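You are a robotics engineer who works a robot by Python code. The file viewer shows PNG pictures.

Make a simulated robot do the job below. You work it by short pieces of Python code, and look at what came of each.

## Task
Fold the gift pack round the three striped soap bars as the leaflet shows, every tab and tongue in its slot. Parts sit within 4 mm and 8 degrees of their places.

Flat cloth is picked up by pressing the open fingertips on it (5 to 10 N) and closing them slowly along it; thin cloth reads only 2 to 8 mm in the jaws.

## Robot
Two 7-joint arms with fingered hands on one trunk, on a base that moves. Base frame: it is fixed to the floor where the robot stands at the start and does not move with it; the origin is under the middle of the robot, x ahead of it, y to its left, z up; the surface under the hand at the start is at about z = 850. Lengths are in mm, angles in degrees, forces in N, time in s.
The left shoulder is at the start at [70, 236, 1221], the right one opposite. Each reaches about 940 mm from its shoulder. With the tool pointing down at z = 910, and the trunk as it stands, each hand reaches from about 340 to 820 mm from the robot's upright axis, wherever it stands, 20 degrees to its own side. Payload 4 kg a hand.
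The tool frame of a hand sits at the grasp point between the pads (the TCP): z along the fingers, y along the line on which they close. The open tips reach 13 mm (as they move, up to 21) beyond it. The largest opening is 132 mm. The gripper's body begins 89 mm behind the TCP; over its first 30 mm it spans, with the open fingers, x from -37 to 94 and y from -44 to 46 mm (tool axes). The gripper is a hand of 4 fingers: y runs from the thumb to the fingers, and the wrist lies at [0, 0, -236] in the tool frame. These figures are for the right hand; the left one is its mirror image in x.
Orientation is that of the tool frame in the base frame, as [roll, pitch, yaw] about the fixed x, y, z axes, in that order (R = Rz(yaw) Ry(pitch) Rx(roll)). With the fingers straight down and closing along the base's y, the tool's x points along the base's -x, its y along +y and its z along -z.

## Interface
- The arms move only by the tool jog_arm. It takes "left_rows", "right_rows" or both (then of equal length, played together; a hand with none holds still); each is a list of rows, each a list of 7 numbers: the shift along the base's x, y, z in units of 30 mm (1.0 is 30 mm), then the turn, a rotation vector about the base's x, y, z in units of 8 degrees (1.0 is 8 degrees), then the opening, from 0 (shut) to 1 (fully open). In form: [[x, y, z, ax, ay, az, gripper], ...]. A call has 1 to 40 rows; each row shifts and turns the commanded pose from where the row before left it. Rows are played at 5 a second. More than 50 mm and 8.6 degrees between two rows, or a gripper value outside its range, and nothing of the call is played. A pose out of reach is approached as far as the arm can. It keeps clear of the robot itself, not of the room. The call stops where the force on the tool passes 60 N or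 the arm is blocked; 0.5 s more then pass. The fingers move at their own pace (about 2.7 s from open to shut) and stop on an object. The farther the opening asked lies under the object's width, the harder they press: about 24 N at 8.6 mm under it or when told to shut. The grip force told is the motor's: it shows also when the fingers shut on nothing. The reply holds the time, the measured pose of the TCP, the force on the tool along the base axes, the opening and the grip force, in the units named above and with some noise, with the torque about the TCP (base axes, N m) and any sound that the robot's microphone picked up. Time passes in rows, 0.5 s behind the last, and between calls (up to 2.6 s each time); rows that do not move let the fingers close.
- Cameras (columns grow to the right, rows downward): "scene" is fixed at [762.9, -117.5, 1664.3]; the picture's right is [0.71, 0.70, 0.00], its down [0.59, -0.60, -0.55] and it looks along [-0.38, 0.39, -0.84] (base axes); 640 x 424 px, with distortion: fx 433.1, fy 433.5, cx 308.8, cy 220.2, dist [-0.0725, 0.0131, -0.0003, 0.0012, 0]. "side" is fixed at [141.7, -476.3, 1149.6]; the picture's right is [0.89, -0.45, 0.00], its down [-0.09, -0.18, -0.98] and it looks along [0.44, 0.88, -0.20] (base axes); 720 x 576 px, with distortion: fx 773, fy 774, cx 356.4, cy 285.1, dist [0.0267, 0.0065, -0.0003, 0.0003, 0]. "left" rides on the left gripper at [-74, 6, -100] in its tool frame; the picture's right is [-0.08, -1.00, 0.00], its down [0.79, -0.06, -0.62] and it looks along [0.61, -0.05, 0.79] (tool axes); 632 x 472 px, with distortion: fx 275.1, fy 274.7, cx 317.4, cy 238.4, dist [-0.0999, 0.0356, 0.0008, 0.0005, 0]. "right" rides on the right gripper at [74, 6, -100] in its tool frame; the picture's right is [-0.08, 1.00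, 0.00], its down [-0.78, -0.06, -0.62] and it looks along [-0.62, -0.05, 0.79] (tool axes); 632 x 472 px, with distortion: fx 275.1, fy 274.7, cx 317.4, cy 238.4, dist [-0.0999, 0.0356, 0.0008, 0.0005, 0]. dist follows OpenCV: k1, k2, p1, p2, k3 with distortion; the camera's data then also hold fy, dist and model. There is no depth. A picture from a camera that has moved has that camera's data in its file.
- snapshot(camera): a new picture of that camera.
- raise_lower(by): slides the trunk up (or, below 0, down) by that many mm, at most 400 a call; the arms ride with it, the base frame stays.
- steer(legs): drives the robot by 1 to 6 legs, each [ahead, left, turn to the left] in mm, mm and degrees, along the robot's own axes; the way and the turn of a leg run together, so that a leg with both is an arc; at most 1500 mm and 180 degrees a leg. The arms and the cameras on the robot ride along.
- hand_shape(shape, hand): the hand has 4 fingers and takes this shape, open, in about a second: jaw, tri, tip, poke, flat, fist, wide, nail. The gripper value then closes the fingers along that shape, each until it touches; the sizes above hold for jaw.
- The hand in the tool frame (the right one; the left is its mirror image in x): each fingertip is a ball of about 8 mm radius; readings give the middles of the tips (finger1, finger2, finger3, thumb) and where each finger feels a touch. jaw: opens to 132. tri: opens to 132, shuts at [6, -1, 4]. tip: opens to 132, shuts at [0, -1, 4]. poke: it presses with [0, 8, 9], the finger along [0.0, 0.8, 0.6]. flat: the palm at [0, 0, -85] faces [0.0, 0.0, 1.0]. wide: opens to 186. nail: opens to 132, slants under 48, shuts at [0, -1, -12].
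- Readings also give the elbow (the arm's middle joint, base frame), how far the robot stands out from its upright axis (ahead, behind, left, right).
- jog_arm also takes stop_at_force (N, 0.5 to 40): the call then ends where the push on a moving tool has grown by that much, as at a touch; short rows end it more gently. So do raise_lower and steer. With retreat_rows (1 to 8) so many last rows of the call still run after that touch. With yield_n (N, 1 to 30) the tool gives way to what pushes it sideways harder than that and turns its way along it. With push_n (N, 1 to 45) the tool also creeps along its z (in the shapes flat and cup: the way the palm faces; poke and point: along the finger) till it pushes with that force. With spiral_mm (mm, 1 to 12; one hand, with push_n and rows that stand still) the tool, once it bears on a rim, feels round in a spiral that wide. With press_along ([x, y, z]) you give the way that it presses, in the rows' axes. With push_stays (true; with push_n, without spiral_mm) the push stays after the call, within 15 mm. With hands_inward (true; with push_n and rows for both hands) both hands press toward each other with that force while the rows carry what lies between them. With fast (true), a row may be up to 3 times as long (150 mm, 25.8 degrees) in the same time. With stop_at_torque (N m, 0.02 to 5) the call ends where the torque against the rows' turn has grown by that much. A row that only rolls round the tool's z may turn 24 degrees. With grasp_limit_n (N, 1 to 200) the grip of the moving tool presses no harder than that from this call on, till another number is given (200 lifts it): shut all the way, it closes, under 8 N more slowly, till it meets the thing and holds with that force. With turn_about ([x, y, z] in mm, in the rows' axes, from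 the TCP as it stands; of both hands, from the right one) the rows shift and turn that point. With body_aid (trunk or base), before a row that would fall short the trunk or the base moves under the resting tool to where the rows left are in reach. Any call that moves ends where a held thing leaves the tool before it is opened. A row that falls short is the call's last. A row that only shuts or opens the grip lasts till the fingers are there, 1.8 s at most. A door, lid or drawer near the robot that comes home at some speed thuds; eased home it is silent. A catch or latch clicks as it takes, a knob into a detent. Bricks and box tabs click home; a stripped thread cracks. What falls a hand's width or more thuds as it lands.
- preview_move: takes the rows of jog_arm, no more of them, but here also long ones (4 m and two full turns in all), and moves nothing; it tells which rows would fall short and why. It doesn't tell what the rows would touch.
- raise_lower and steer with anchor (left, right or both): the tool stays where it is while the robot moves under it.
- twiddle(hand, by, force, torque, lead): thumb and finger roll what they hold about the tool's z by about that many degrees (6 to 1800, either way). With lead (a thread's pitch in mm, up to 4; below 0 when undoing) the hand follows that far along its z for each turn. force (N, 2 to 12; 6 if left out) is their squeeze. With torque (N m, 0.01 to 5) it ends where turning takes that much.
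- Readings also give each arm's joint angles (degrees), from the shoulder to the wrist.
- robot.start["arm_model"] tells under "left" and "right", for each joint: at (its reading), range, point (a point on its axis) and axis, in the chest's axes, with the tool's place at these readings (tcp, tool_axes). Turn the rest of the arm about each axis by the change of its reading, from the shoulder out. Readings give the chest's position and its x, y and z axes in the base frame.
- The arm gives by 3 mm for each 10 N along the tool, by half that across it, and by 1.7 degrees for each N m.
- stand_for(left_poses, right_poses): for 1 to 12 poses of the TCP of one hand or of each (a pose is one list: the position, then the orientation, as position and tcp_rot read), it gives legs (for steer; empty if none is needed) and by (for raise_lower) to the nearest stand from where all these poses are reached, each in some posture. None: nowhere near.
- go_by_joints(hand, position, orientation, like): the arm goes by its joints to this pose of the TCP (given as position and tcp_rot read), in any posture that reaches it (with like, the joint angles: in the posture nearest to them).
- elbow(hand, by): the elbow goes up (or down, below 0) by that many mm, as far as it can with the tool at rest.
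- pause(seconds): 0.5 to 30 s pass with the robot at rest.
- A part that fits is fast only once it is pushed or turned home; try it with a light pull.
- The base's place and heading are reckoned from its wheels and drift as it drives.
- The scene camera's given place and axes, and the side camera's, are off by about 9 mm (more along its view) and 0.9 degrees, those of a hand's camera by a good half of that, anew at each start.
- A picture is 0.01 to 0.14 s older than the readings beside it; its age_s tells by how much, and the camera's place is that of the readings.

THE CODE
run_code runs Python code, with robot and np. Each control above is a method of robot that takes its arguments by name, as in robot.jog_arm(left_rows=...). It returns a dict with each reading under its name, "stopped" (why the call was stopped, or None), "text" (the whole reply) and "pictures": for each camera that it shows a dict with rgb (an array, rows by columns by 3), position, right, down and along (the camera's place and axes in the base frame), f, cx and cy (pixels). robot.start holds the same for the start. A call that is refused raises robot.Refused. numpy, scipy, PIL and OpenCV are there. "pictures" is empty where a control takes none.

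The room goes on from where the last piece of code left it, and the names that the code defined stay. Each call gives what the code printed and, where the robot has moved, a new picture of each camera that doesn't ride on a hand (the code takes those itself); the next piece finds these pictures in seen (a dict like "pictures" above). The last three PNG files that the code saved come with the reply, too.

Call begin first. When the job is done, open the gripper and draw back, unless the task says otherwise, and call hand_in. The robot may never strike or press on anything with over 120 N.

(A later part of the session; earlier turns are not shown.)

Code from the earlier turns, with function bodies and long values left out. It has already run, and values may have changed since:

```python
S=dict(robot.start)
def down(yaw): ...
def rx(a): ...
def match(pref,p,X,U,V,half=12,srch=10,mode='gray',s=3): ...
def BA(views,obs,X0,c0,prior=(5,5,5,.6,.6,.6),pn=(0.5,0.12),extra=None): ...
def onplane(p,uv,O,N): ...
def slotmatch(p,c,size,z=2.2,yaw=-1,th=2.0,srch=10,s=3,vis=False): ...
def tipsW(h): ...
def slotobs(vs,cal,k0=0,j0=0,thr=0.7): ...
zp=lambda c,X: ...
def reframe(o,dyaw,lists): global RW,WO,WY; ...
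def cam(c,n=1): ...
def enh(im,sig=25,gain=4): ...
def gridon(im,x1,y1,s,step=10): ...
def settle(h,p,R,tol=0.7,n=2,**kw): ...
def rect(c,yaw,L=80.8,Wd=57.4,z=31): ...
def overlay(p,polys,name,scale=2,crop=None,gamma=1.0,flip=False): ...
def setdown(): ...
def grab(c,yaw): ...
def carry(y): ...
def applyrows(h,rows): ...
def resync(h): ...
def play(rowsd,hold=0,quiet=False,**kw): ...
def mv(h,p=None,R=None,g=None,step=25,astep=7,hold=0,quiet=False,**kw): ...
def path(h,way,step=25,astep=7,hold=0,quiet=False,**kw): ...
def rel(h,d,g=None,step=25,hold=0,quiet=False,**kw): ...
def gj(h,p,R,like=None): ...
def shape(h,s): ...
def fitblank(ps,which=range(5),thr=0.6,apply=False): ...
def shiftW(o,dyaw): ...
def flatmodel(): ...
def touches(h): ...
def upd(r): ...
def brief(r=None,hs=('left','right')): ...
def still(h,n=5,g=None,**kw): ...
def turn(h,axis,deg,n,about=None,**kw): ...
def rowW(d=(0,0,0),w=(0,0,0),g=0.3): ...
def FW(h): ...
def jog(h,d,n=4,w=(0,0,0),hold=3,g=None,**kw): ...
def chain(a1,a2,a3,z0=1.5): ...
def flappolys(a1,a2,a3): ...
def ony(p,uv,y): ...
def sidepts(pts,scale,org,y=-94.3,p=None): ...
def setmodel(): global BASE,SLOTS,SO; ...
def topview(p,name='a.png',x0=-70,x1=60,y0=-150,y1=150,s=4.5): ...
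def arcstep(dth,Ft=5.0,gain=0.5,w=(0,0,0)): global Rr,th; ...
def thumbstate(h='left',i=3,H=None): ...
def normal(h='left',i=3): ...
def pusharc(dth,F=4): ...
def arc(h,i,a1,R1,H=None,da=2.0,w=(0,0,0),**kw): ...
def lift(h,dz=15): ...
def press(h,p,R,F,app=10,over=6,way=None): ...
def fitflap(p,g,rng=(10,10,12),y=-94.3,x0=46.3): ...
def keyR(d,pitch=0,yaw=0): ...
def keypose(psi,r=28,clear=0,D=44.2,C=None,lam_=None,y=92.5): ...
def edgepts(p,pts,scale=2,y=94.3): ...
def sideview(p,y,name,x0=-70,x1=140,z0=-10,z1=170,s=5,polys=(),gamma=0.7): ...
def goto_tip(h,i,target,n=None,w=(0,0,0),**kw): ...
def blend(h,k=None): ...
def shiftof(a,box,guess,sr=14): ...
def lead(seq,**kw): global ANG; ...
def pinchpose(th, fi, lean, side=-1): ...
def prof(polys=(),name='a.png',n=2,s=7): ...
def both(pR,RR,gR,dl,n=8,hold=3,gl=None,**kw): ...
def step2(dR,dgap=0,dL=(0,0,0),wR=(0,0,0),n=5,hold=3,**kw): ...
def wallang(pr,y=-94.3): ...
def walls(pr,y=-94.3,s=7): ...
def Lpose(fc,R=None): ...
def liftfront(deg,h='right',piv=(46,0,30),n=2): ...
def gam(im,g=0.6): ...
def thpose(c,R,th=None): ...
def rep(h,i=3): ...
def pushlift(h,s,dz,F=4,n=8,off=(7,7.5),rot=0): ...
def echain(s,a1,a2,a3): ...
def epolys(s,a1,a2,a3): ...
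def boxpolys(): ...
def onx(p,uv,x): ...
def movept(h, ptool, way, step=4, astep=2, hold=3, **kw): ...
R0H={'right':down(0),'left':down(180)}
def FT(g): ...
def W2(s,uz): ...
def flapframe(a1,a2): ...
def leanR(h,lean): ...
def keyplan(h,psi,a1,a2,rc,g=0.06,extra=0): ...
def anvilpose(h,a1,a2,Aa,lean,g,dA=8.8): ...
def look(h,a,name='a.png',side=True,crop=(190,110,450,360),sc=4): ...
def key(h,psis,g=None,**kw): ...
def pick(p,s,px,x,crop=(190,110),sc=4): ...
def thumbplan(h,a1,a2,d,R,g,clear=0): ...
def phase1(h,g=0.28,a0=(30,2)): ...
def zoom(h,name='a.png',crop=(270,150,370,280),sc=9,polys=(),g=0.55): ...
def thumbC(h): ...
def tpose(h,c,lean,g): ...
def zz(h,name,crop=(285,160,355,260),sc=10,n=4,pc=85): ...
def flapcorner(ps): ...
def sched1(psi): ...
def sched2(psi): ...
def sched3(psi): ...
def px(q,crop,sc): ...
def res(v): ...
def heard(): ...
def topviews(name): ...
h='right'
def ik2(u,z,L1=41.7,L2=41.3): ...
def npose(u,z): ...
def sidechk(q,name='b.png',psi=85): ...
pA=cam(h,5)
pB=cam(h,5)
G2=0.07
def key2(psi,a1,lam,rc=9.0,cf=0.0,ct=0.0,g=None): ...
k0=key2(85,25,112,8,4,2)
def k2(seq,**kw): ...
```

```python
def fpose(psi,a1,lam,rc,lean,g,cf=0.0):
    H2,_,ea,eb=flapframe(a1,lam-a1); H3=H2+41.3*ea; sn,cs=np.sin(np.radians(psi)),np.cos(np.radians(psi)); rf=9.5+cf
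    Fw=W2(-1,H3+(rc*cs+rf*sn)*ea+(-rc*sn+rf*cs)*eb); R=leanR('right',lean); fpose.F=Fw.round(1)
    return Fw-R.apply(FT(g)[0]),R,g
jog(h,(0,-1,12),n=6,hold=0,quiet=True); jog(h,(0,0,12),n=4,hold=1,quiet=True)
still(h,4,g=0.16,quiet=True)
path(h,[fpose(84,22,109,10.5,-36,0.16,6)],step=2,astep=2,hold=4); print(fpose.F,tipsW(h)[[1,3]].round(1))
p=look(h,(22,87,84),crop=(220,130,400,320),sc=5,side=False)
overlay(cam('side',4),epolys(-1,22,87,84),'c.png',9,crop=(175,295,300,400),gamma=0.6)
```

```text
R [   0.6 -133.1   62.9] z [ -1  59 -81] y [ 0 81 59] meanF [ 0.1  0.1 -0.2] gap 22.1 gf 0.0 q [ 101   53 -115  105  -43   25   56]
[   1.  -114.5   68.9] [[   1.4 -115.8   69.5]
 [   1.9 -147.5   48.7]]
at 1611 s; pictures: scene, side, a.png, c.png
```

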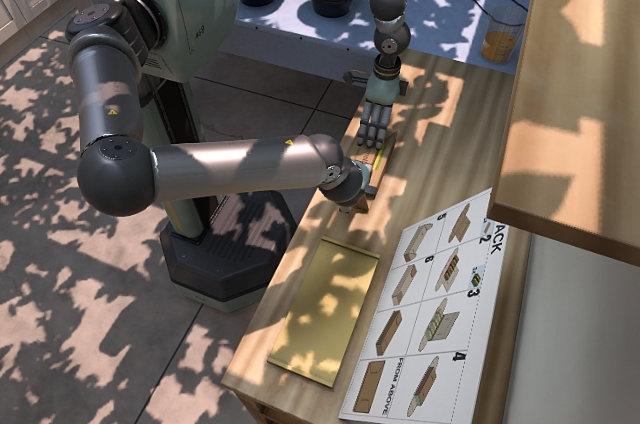

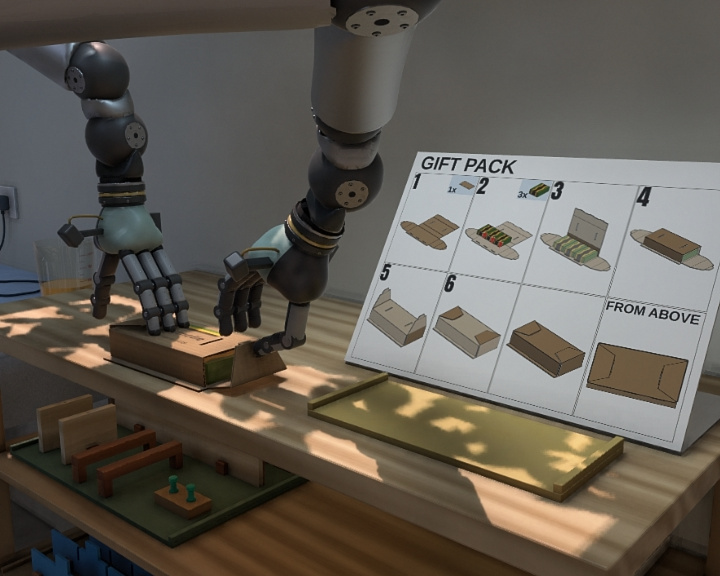

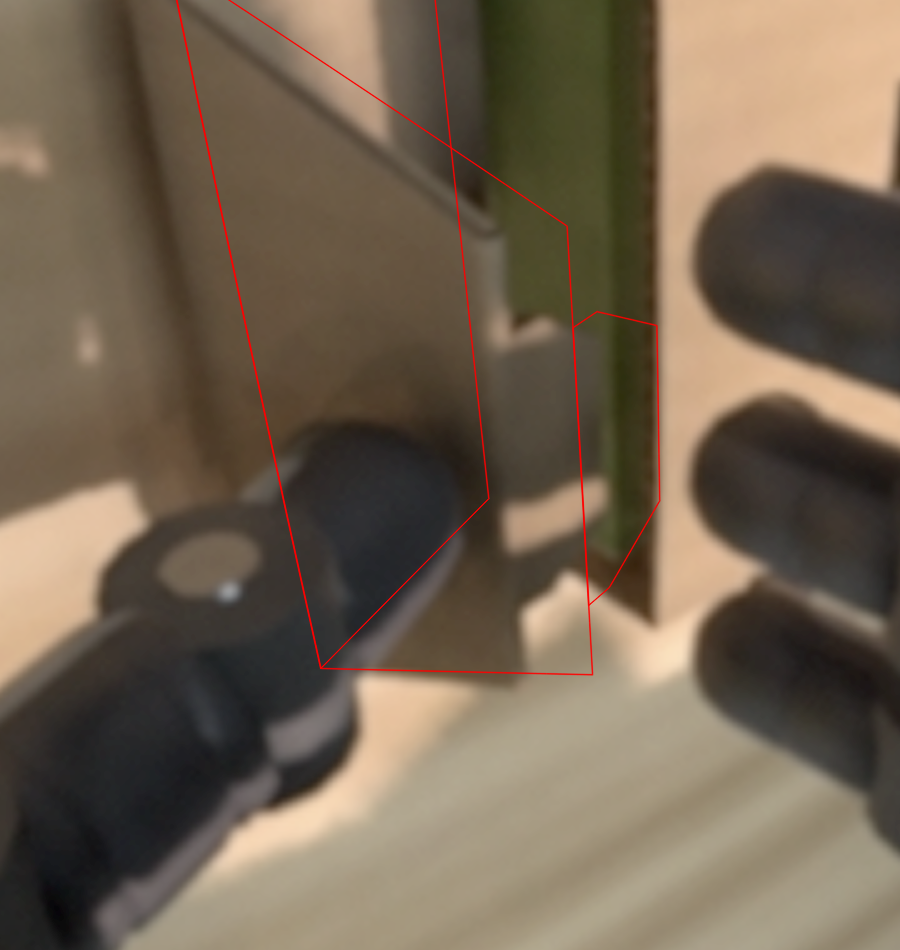

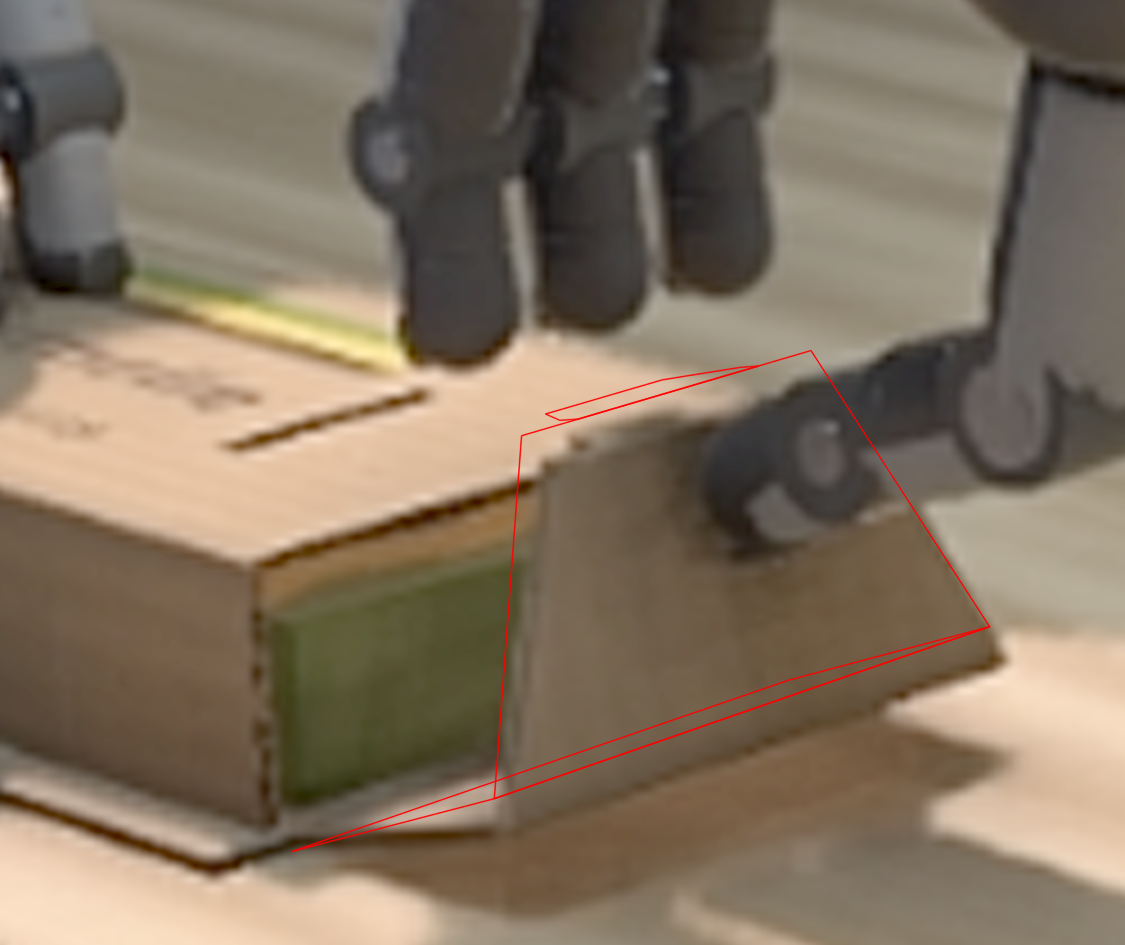

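```python
path(h,[fpose(84,16,104,10.0,-36,0.16,2.5)],step=1.5,astep=2,hold=4); print(fpose.F,tipsW(h)[[1,3]].round(1))
p=look(h,(16,88,84),crop=(220,130,400,320),sc=5,side=False)
overlay(cam('side',4),epolys(-1,16,88,84),'c.png',9,crop=(175,295,300,400),gamma=0.6)
```

```text
R [   0.8 -139.3   58.4] z [ -1  59 -81] y [ 0 81 59] meanF [ 0.1 -0.  -0.1] gap 22.1 gf 0.1 q [ 104   53 -118  105  -42   26   56]
[   1.  -121.5   63.6] [[   1.6 -122.1   65. ]
 [   2.1 -153.7   44.2]]
at 1614 s; pictures: scene, side, a.png, c.png
```

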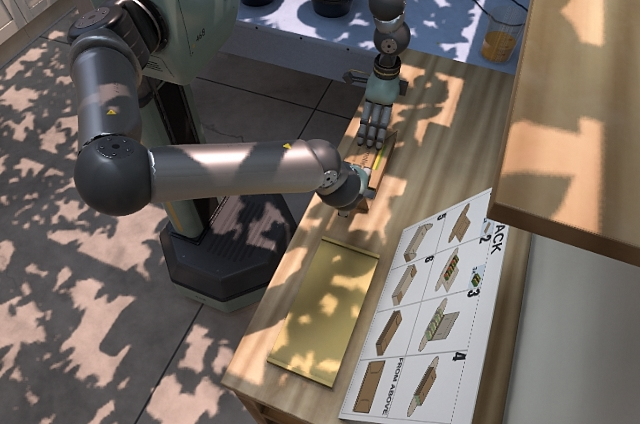

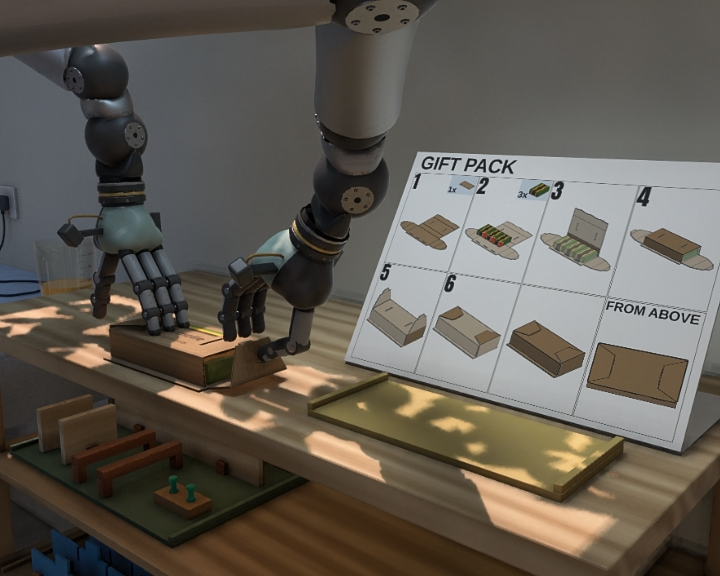

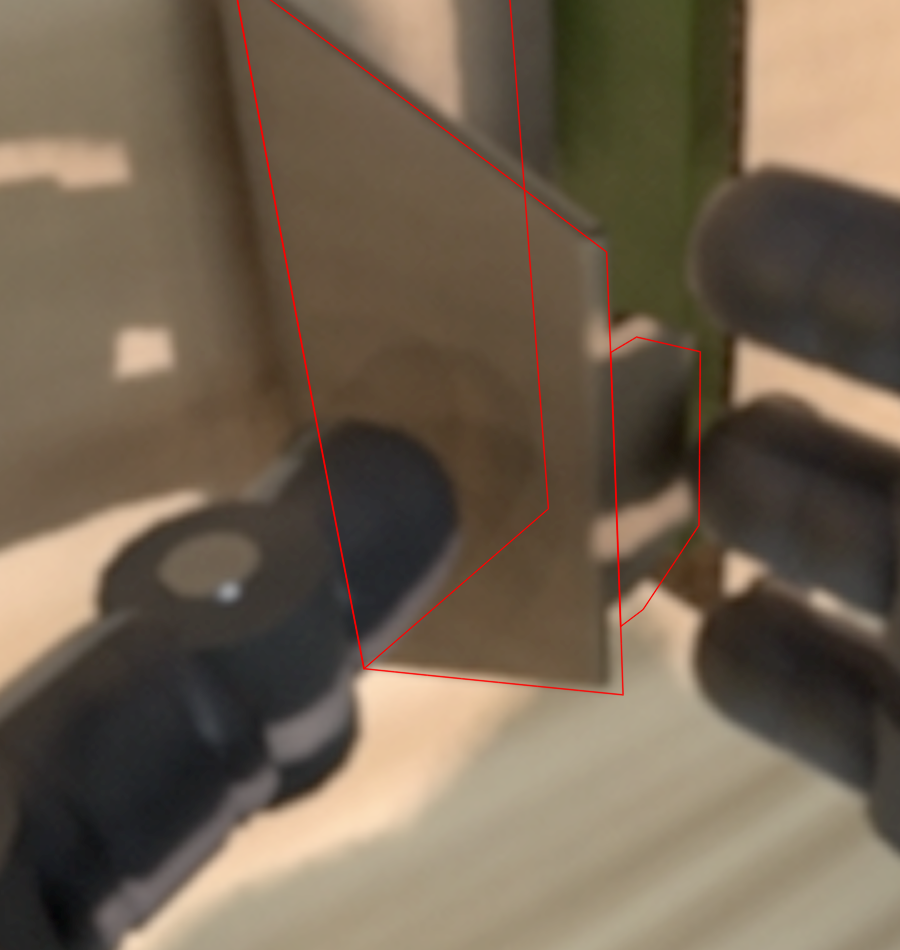

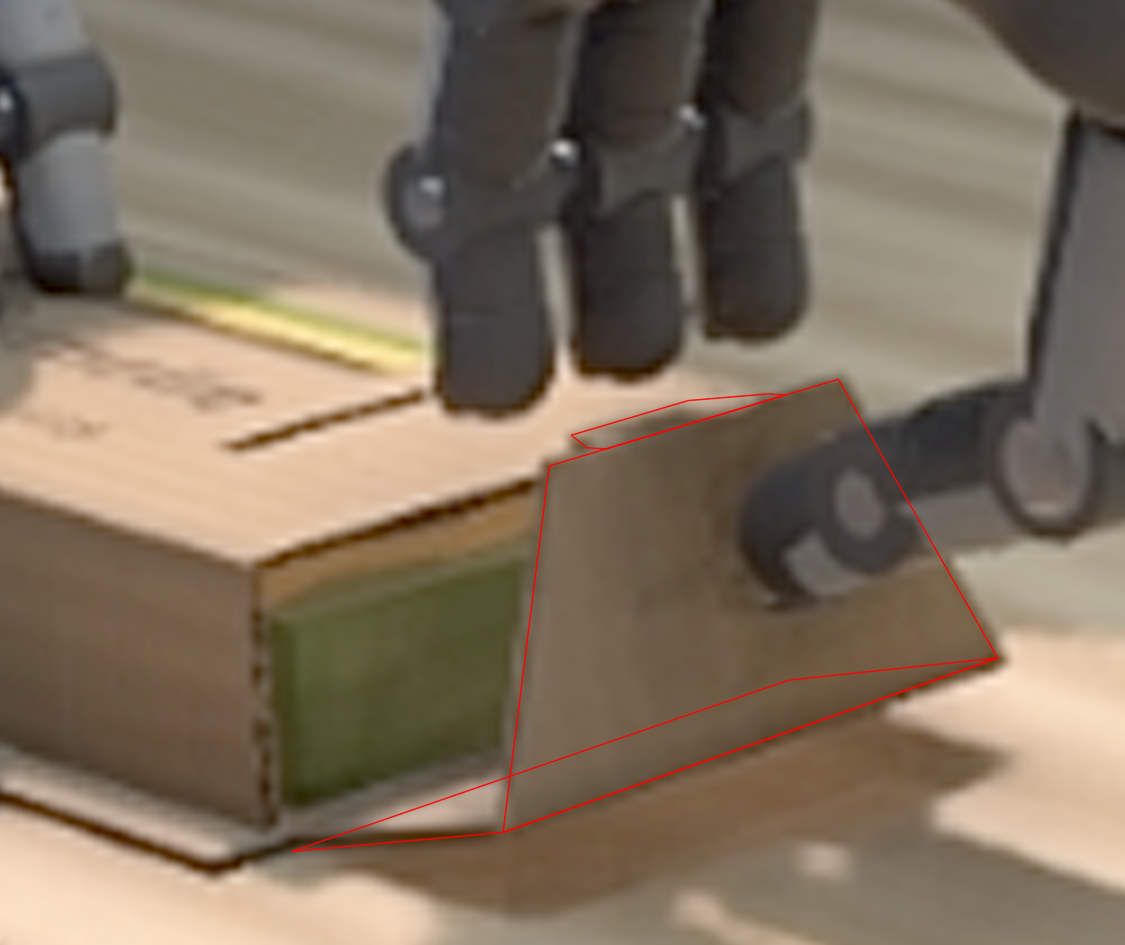

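```python
def f2(seq,**kw):
    r=path(h,[fpose(*a) for a in seq],step=1.2,astep=2,hold=4,quiet=True,**kw)
    print('tips',tipsW(h)[[1,3]].round(1).tolist(),fpose.F,'F',FW(h).round(1),'nF',normal(h,1),'nT',normal(h,3),S['right_finger_gap'],S['right_gripper_force'],[k for k,x in enumerate(S['_last'].get(h+'_touch') or []) if x],r['stopped'])
f2([(84,16,104,10,-36,0.16),(96,8,102,9.7,-34,0.16)])
p=look(h,(8,94,96),crop=(220,130,400,320),sc=5,side=False)
f2([(108,1,99,9.3,-30,0.16)])
p=look(h,(1,98,108),name='b.png',crop=(220,130,400,320),sc=5,side=False)
overlay(cam('side',4),epolys(-1,1,98,108),'c.png',9,crop=(175,295,300,400),gamma=0.6)
```

```text
tips [[1.2, -123.3, 56.1], [2.6, -156.9, 36.0]] [   1.  -123.5   53.7] F [0.1 0.2 0.9] nF [ 0.1 -2.3 -8. ] nT None 22.1 0.0 [1] None
tips [[0.4, -127.6, 47.8], [2.0, -161.1, 30.1]] [   1.  -125.6   47.3] F [ 0.1 -0.   1.4] nF [ 0.7 -1.9 -6.7] nT None 22.1 0.0 [1] None
at 1618 s; pictures: scene, side, a.png, b.png, c.png
```

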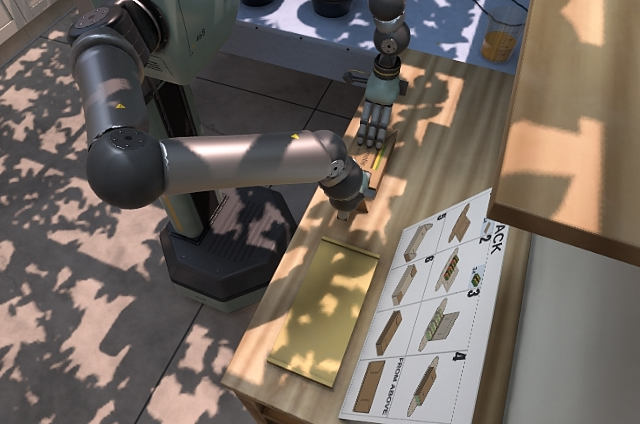

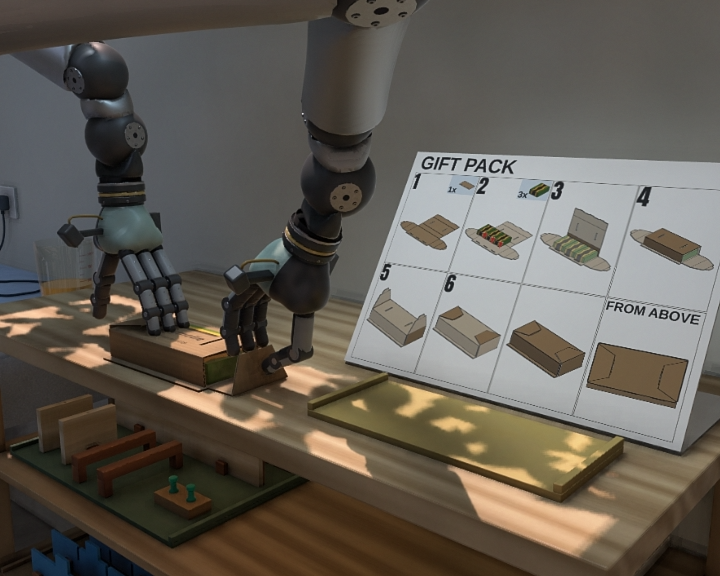

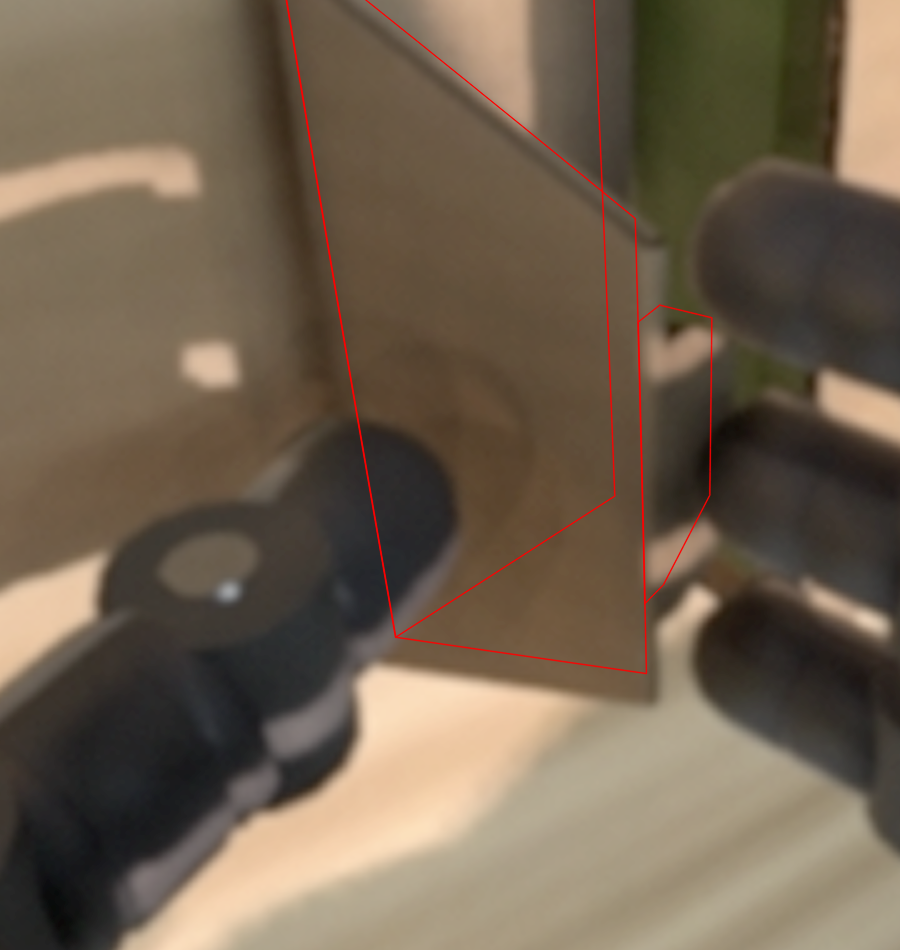

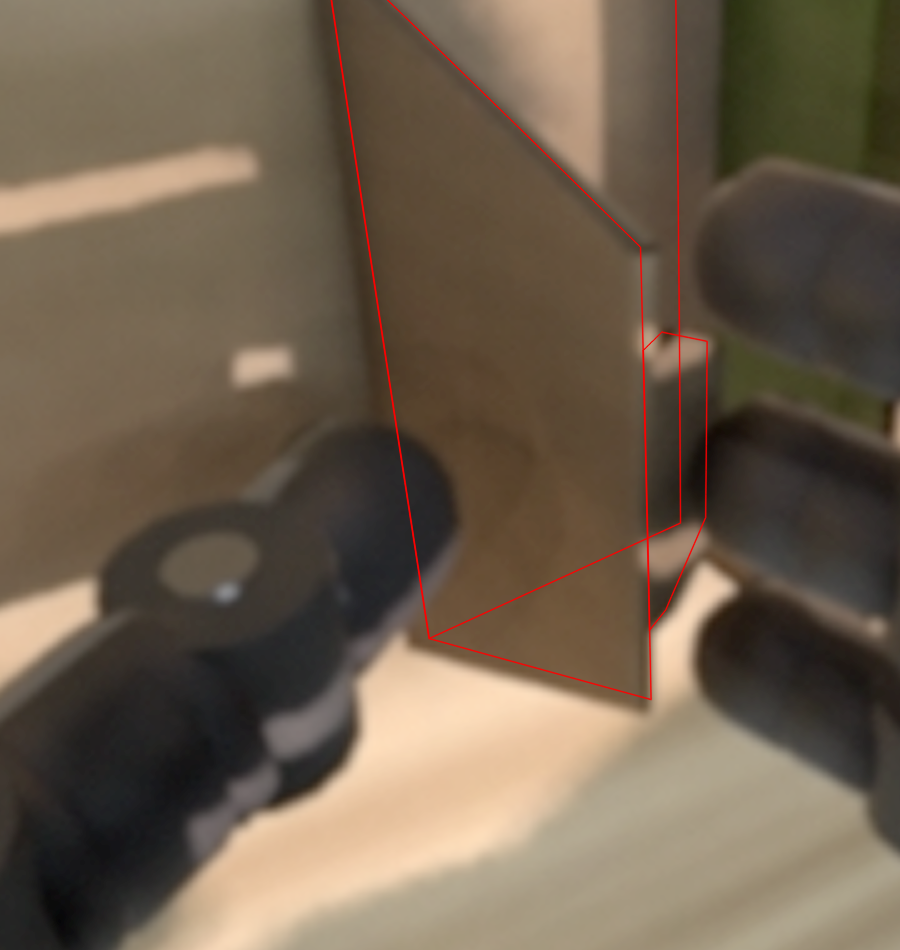

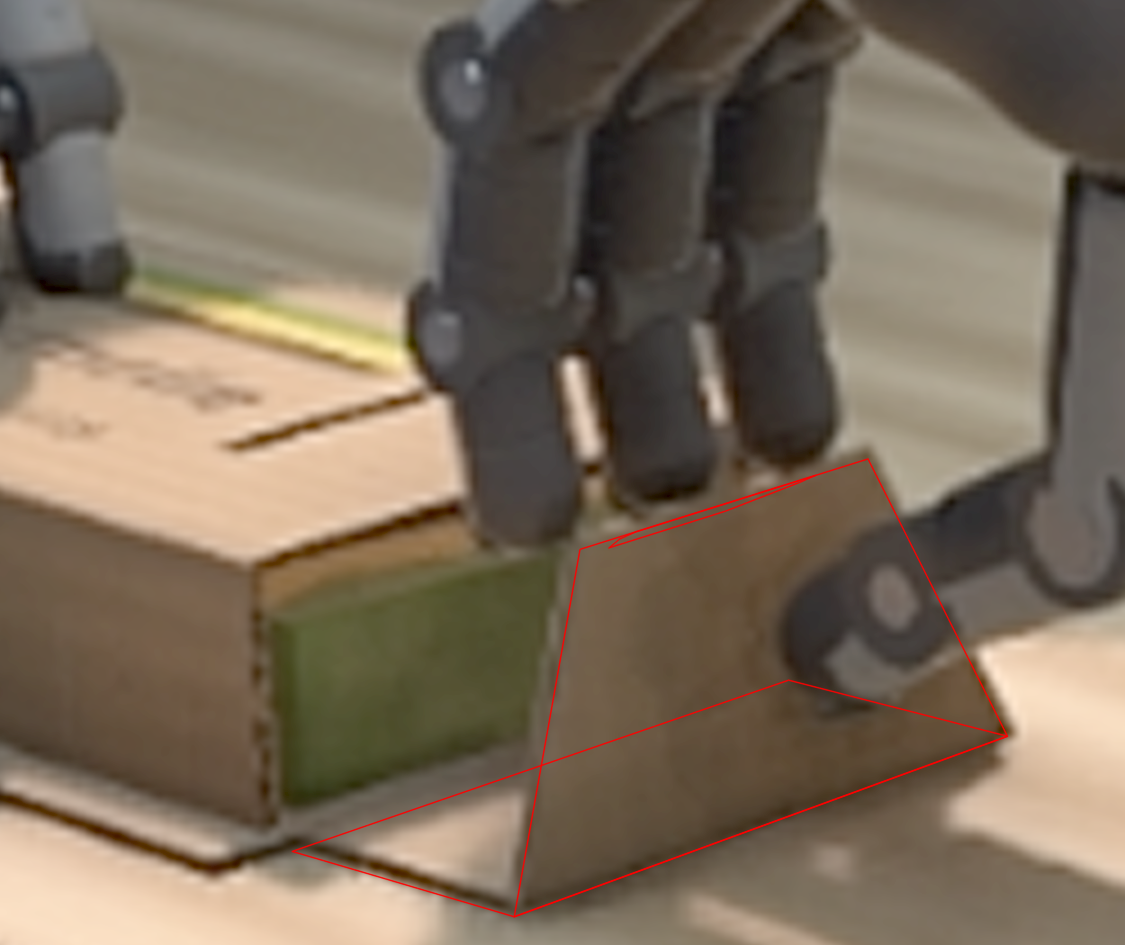

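```python
f2([(120,0.5,97,9.0,-26,0.16)])
p=look(h,(0.5,96.5,118),crop=(280,150,400,300),sc=7,side=False)
f2([(130,0.5,96,8.6,-23,0.16)])
p=look(h,(0.5,95.5,128),name='b.png',crop=(280,150,400,300),sc=7,side=False)
overlay(cam('side',4),epolys(-1,0.5,95.5,128),'c.png',9,crop=(175,295,300,400),gamma=0.6)
```

```text
tips [[0.8, -126.4, 46.8], [2.6, -162.1, 30.7]] [   1.  -126.8   45. ] F [-0.   0.1  1.4] nF [ 0.3 -1.6 -5.7] nT None 22.7 0.2 [1] None
tips [[1.5, -128.8, 44.7], [2.2, -163.7, 31.7]] [   1.  -127.6   43.4] F [-0.2  0.4  2.1] nF [-0.4 -2.1 -5.8] nT None 22.8 0.0 [1] None
at 1622 s; pictures: scene, side, a.png, b.png, c.png
```

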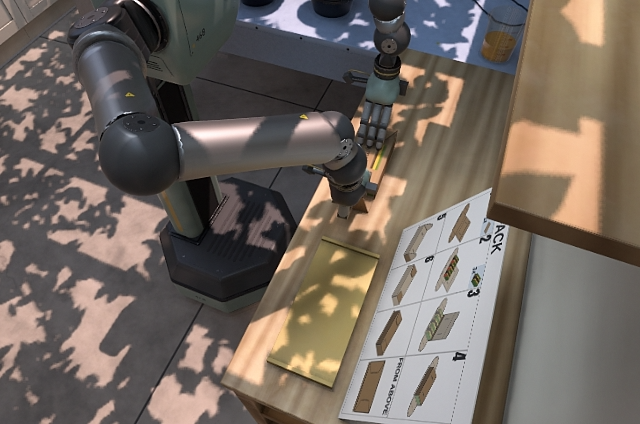

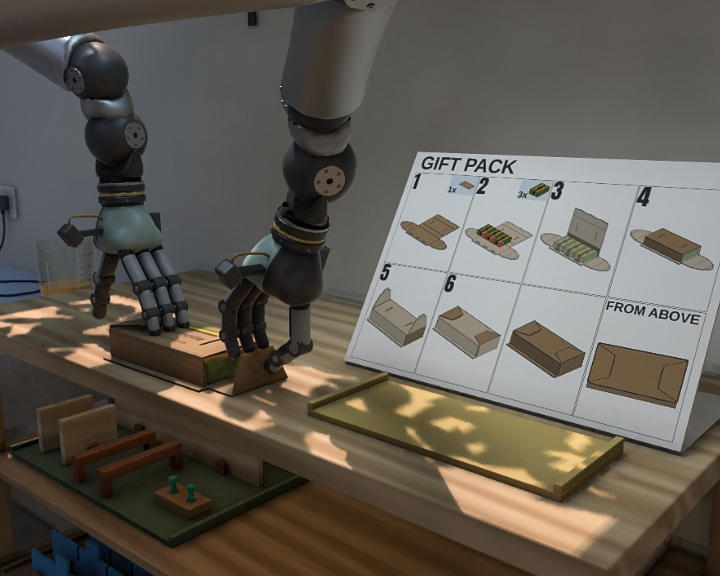

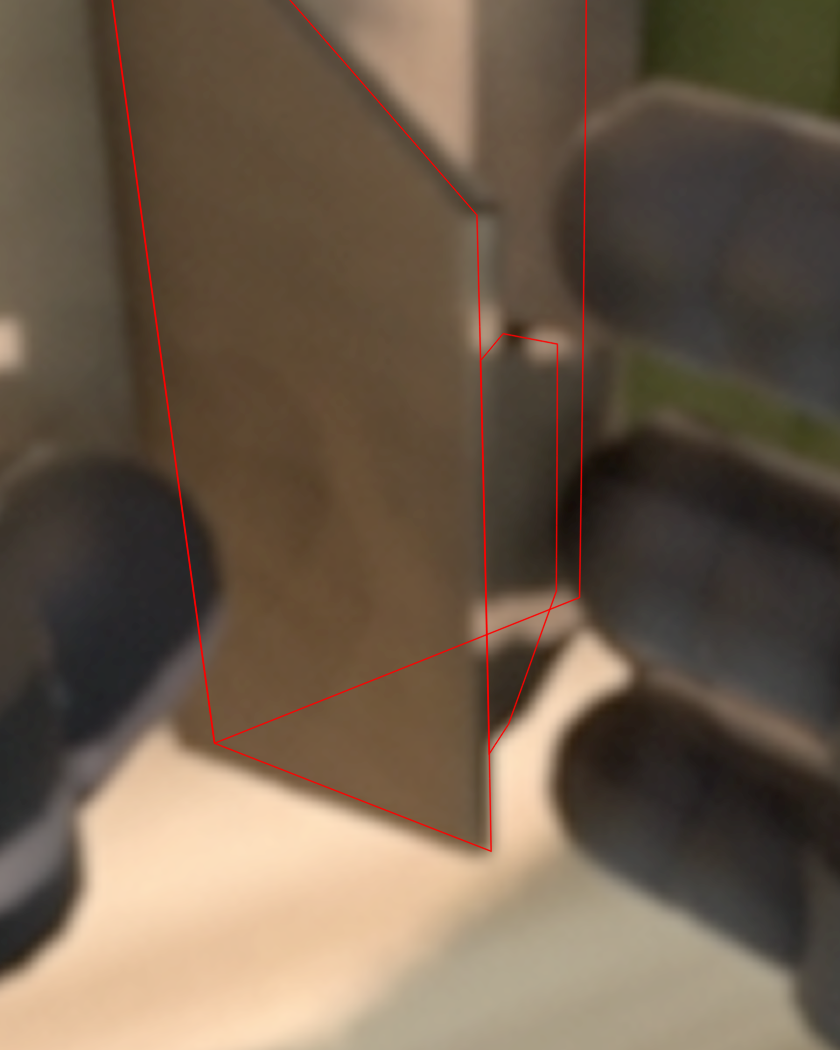

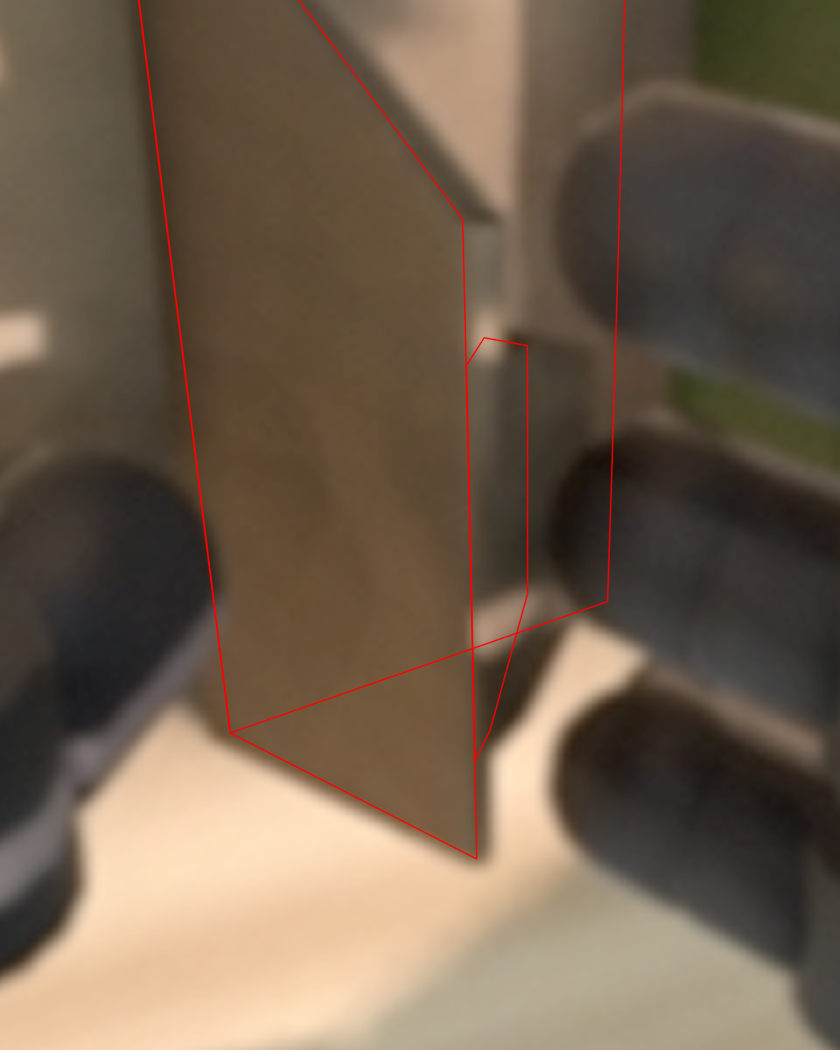

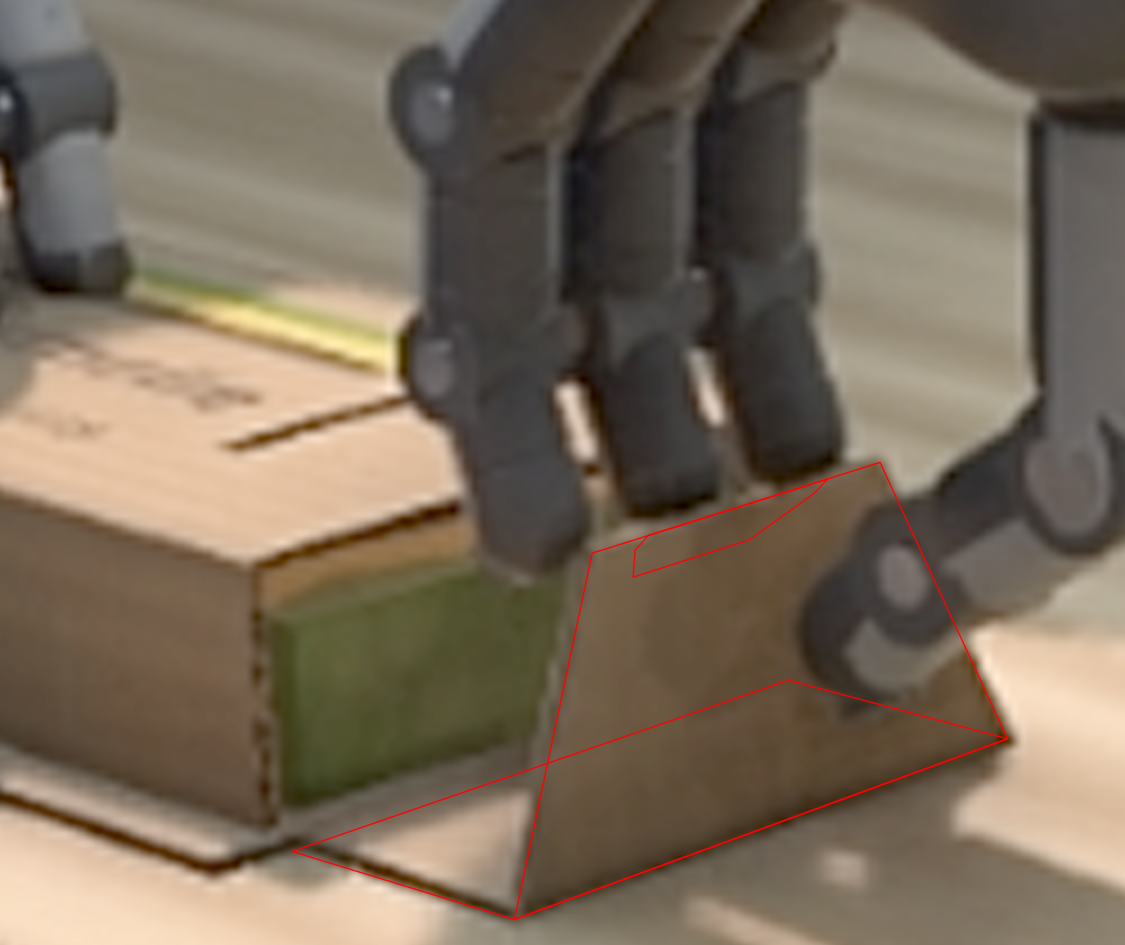

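```python
import inspect
rep('right'); rep('left')
zoom('right','a.png')
```

```text
r c [   2.2 -163.7   31.7] F [-0.2  0.4  2.1] n None [1] None []
l c [ -1.1 167.3  39.9] F [-0.1  0.  16.9] n None [0, 1, 2] None []
at 1622 s; pictures: a.png
```

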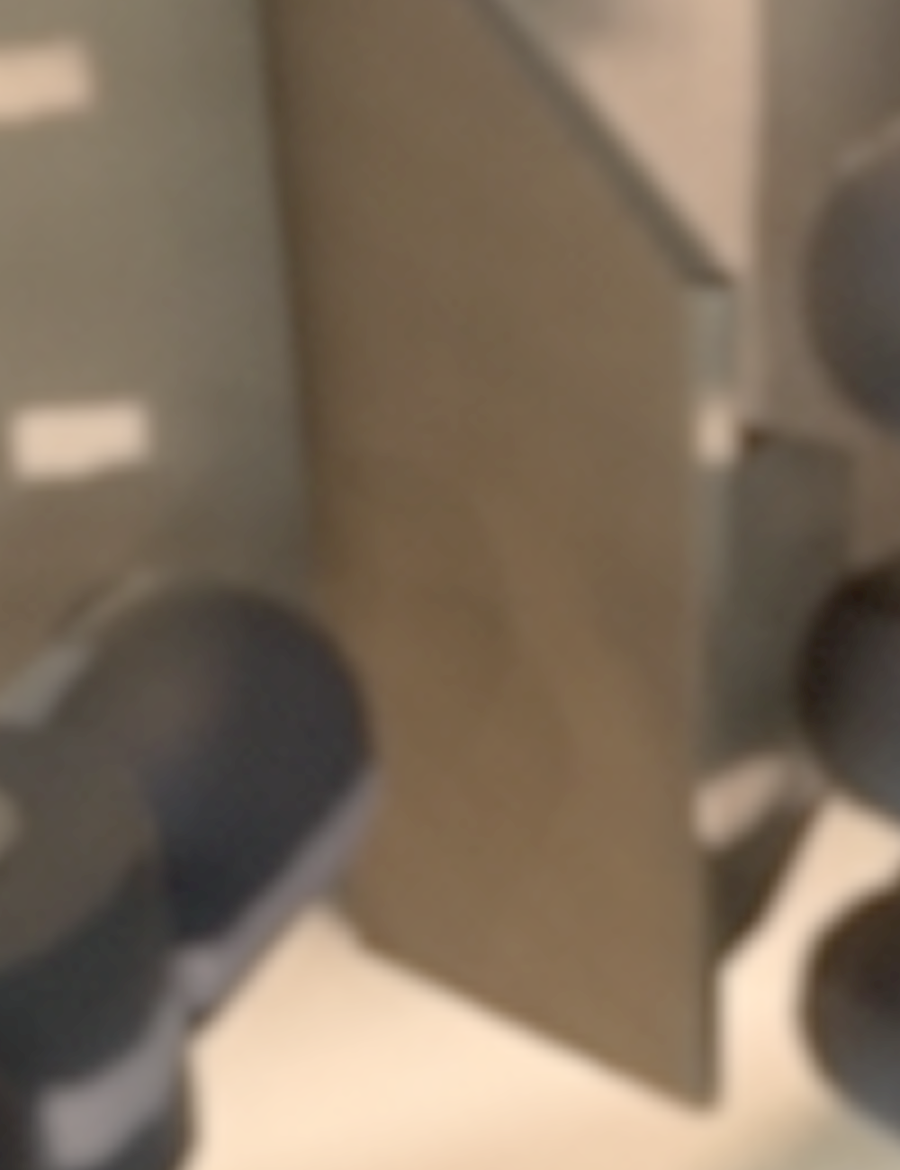

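```python
print(h, tipsW('right').round(1))
p=zoom('right','a.png',crop=(300,170,380,290),sc=9,polys=epolys(-1,0.5,97.5,116))
overlay(cam('side',3),epolys(-1,0.5,97.5,116),'b.png',8,crop=(210,280,350,400))
```

```text
right [[ -21.7 -126.8   44.7]
 [   1.5 -128.8   44.7]
 [  23.3 -126.2   45.4]
 [   2.2 -163.7   31.7]]
at 1622 s; pictures: a.png, b.png
```

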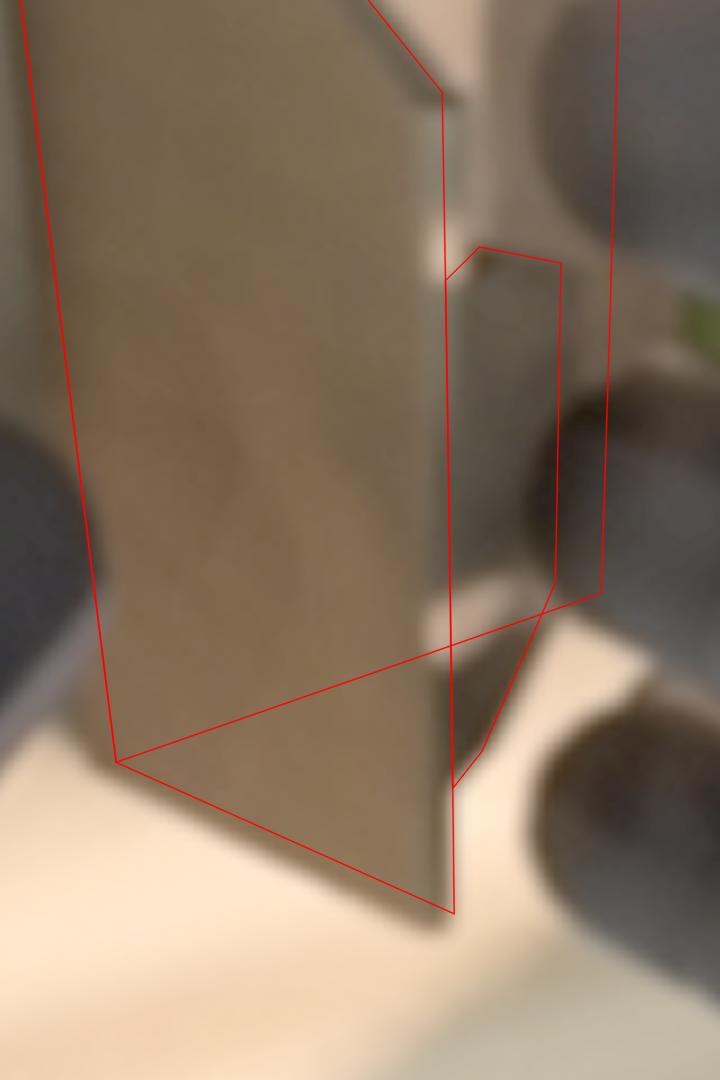

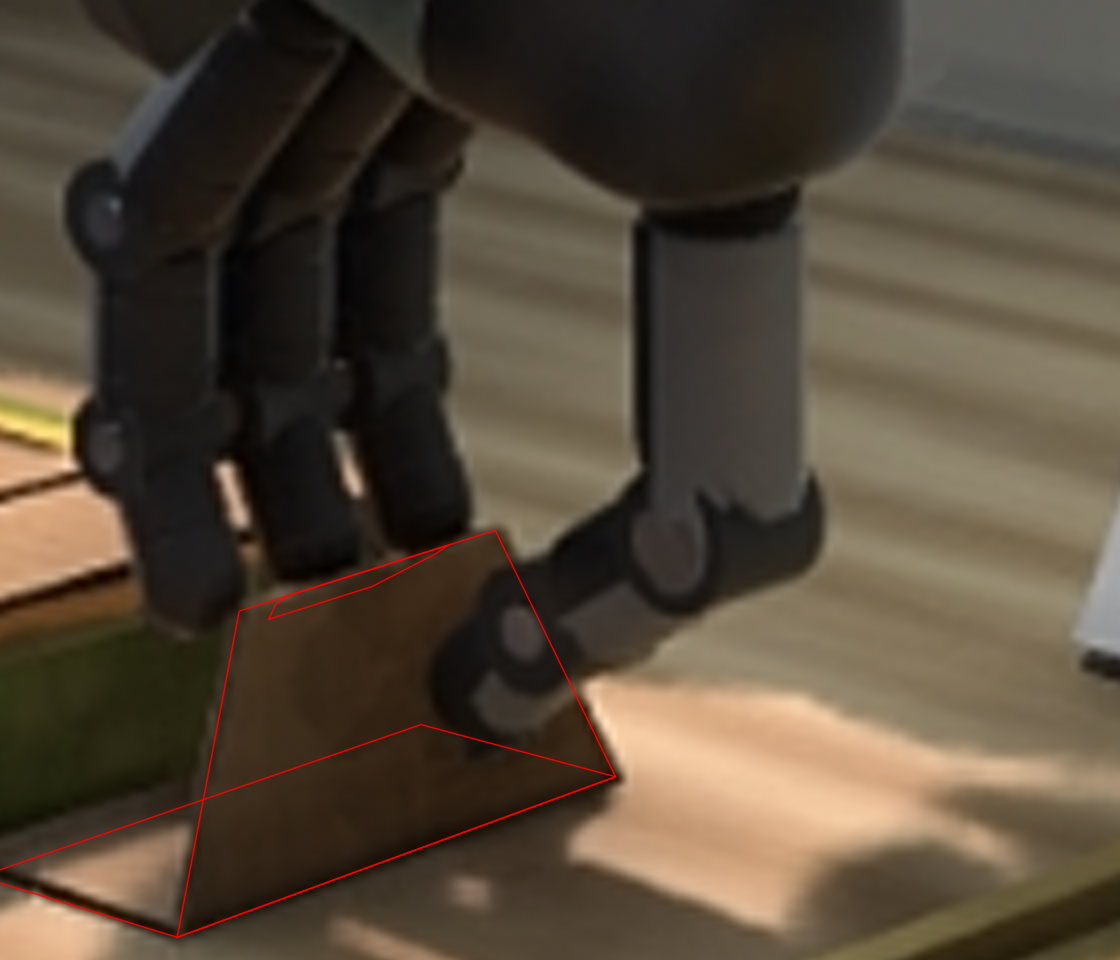

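```python
f2([(140,0.5,96,8.3,-20,0.16)])
print(normal('right',1))
p=zoom('right','a.png',crop=(300,170,380,290),sc=9,polys=epolys(-1,0.5,97.5,126))
```

```text
tips [[0.8, -127.5, 40.8], [1.8, -165.1, 30.1]] [   1.  -127.9   41.4] F [-0.2  0.4  2.8] nF [-0.5 -3.2 -4.6] nT None 21.9 0.0 [1] None
[-0.5 -3.2 -4.6]
at 1624 s; pictures: scene, side, a.png
```

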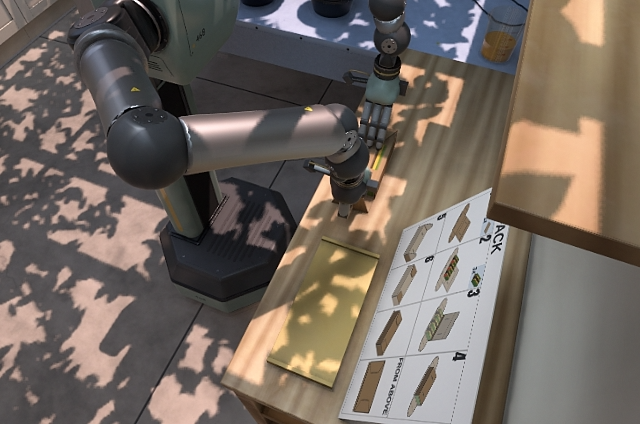

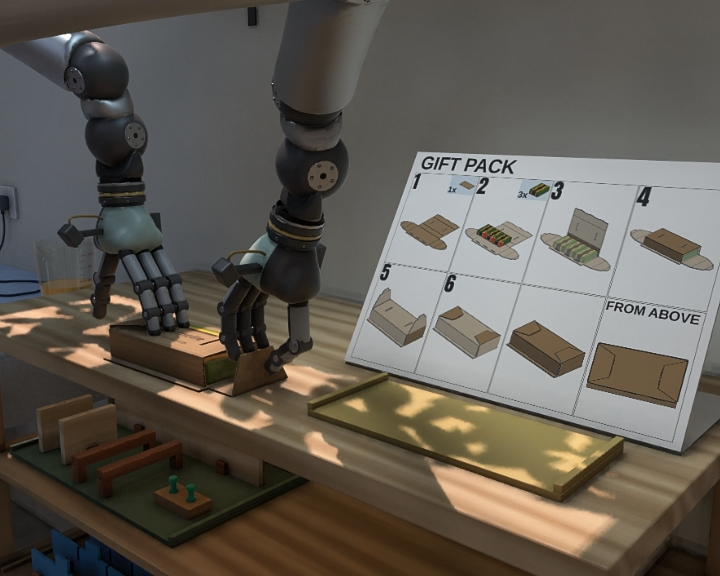

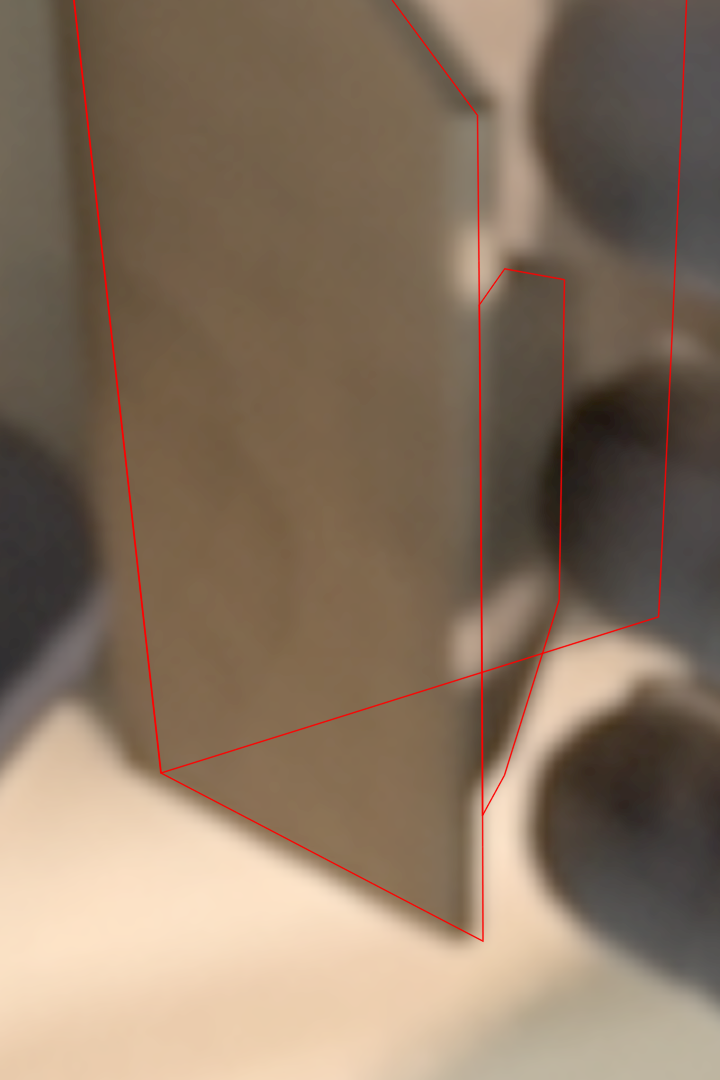

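```python
f2([(147,0.5,95.5,8.3,-18,0.16)])
p=zoom('right','a.png',crop=(300,170,380,290),sc=9,polys=epolys(-1,0.5,96.5,132))
p=overlay(p,[],'c.png',9,crop=(300,170,380,290),gamma=0.55)
```

```text
tips [[1.7, -129.4, 40.8], [2.6, -167.2, 31.0]] [   1.  -128.5   40. ] F [-0.1  0.8  3.2] nF [-0.4 -4.3 -4.1] nT None 22.2 0.0 [1] None
at 1625 s; pictures: scene, side, a.png, c.png
```

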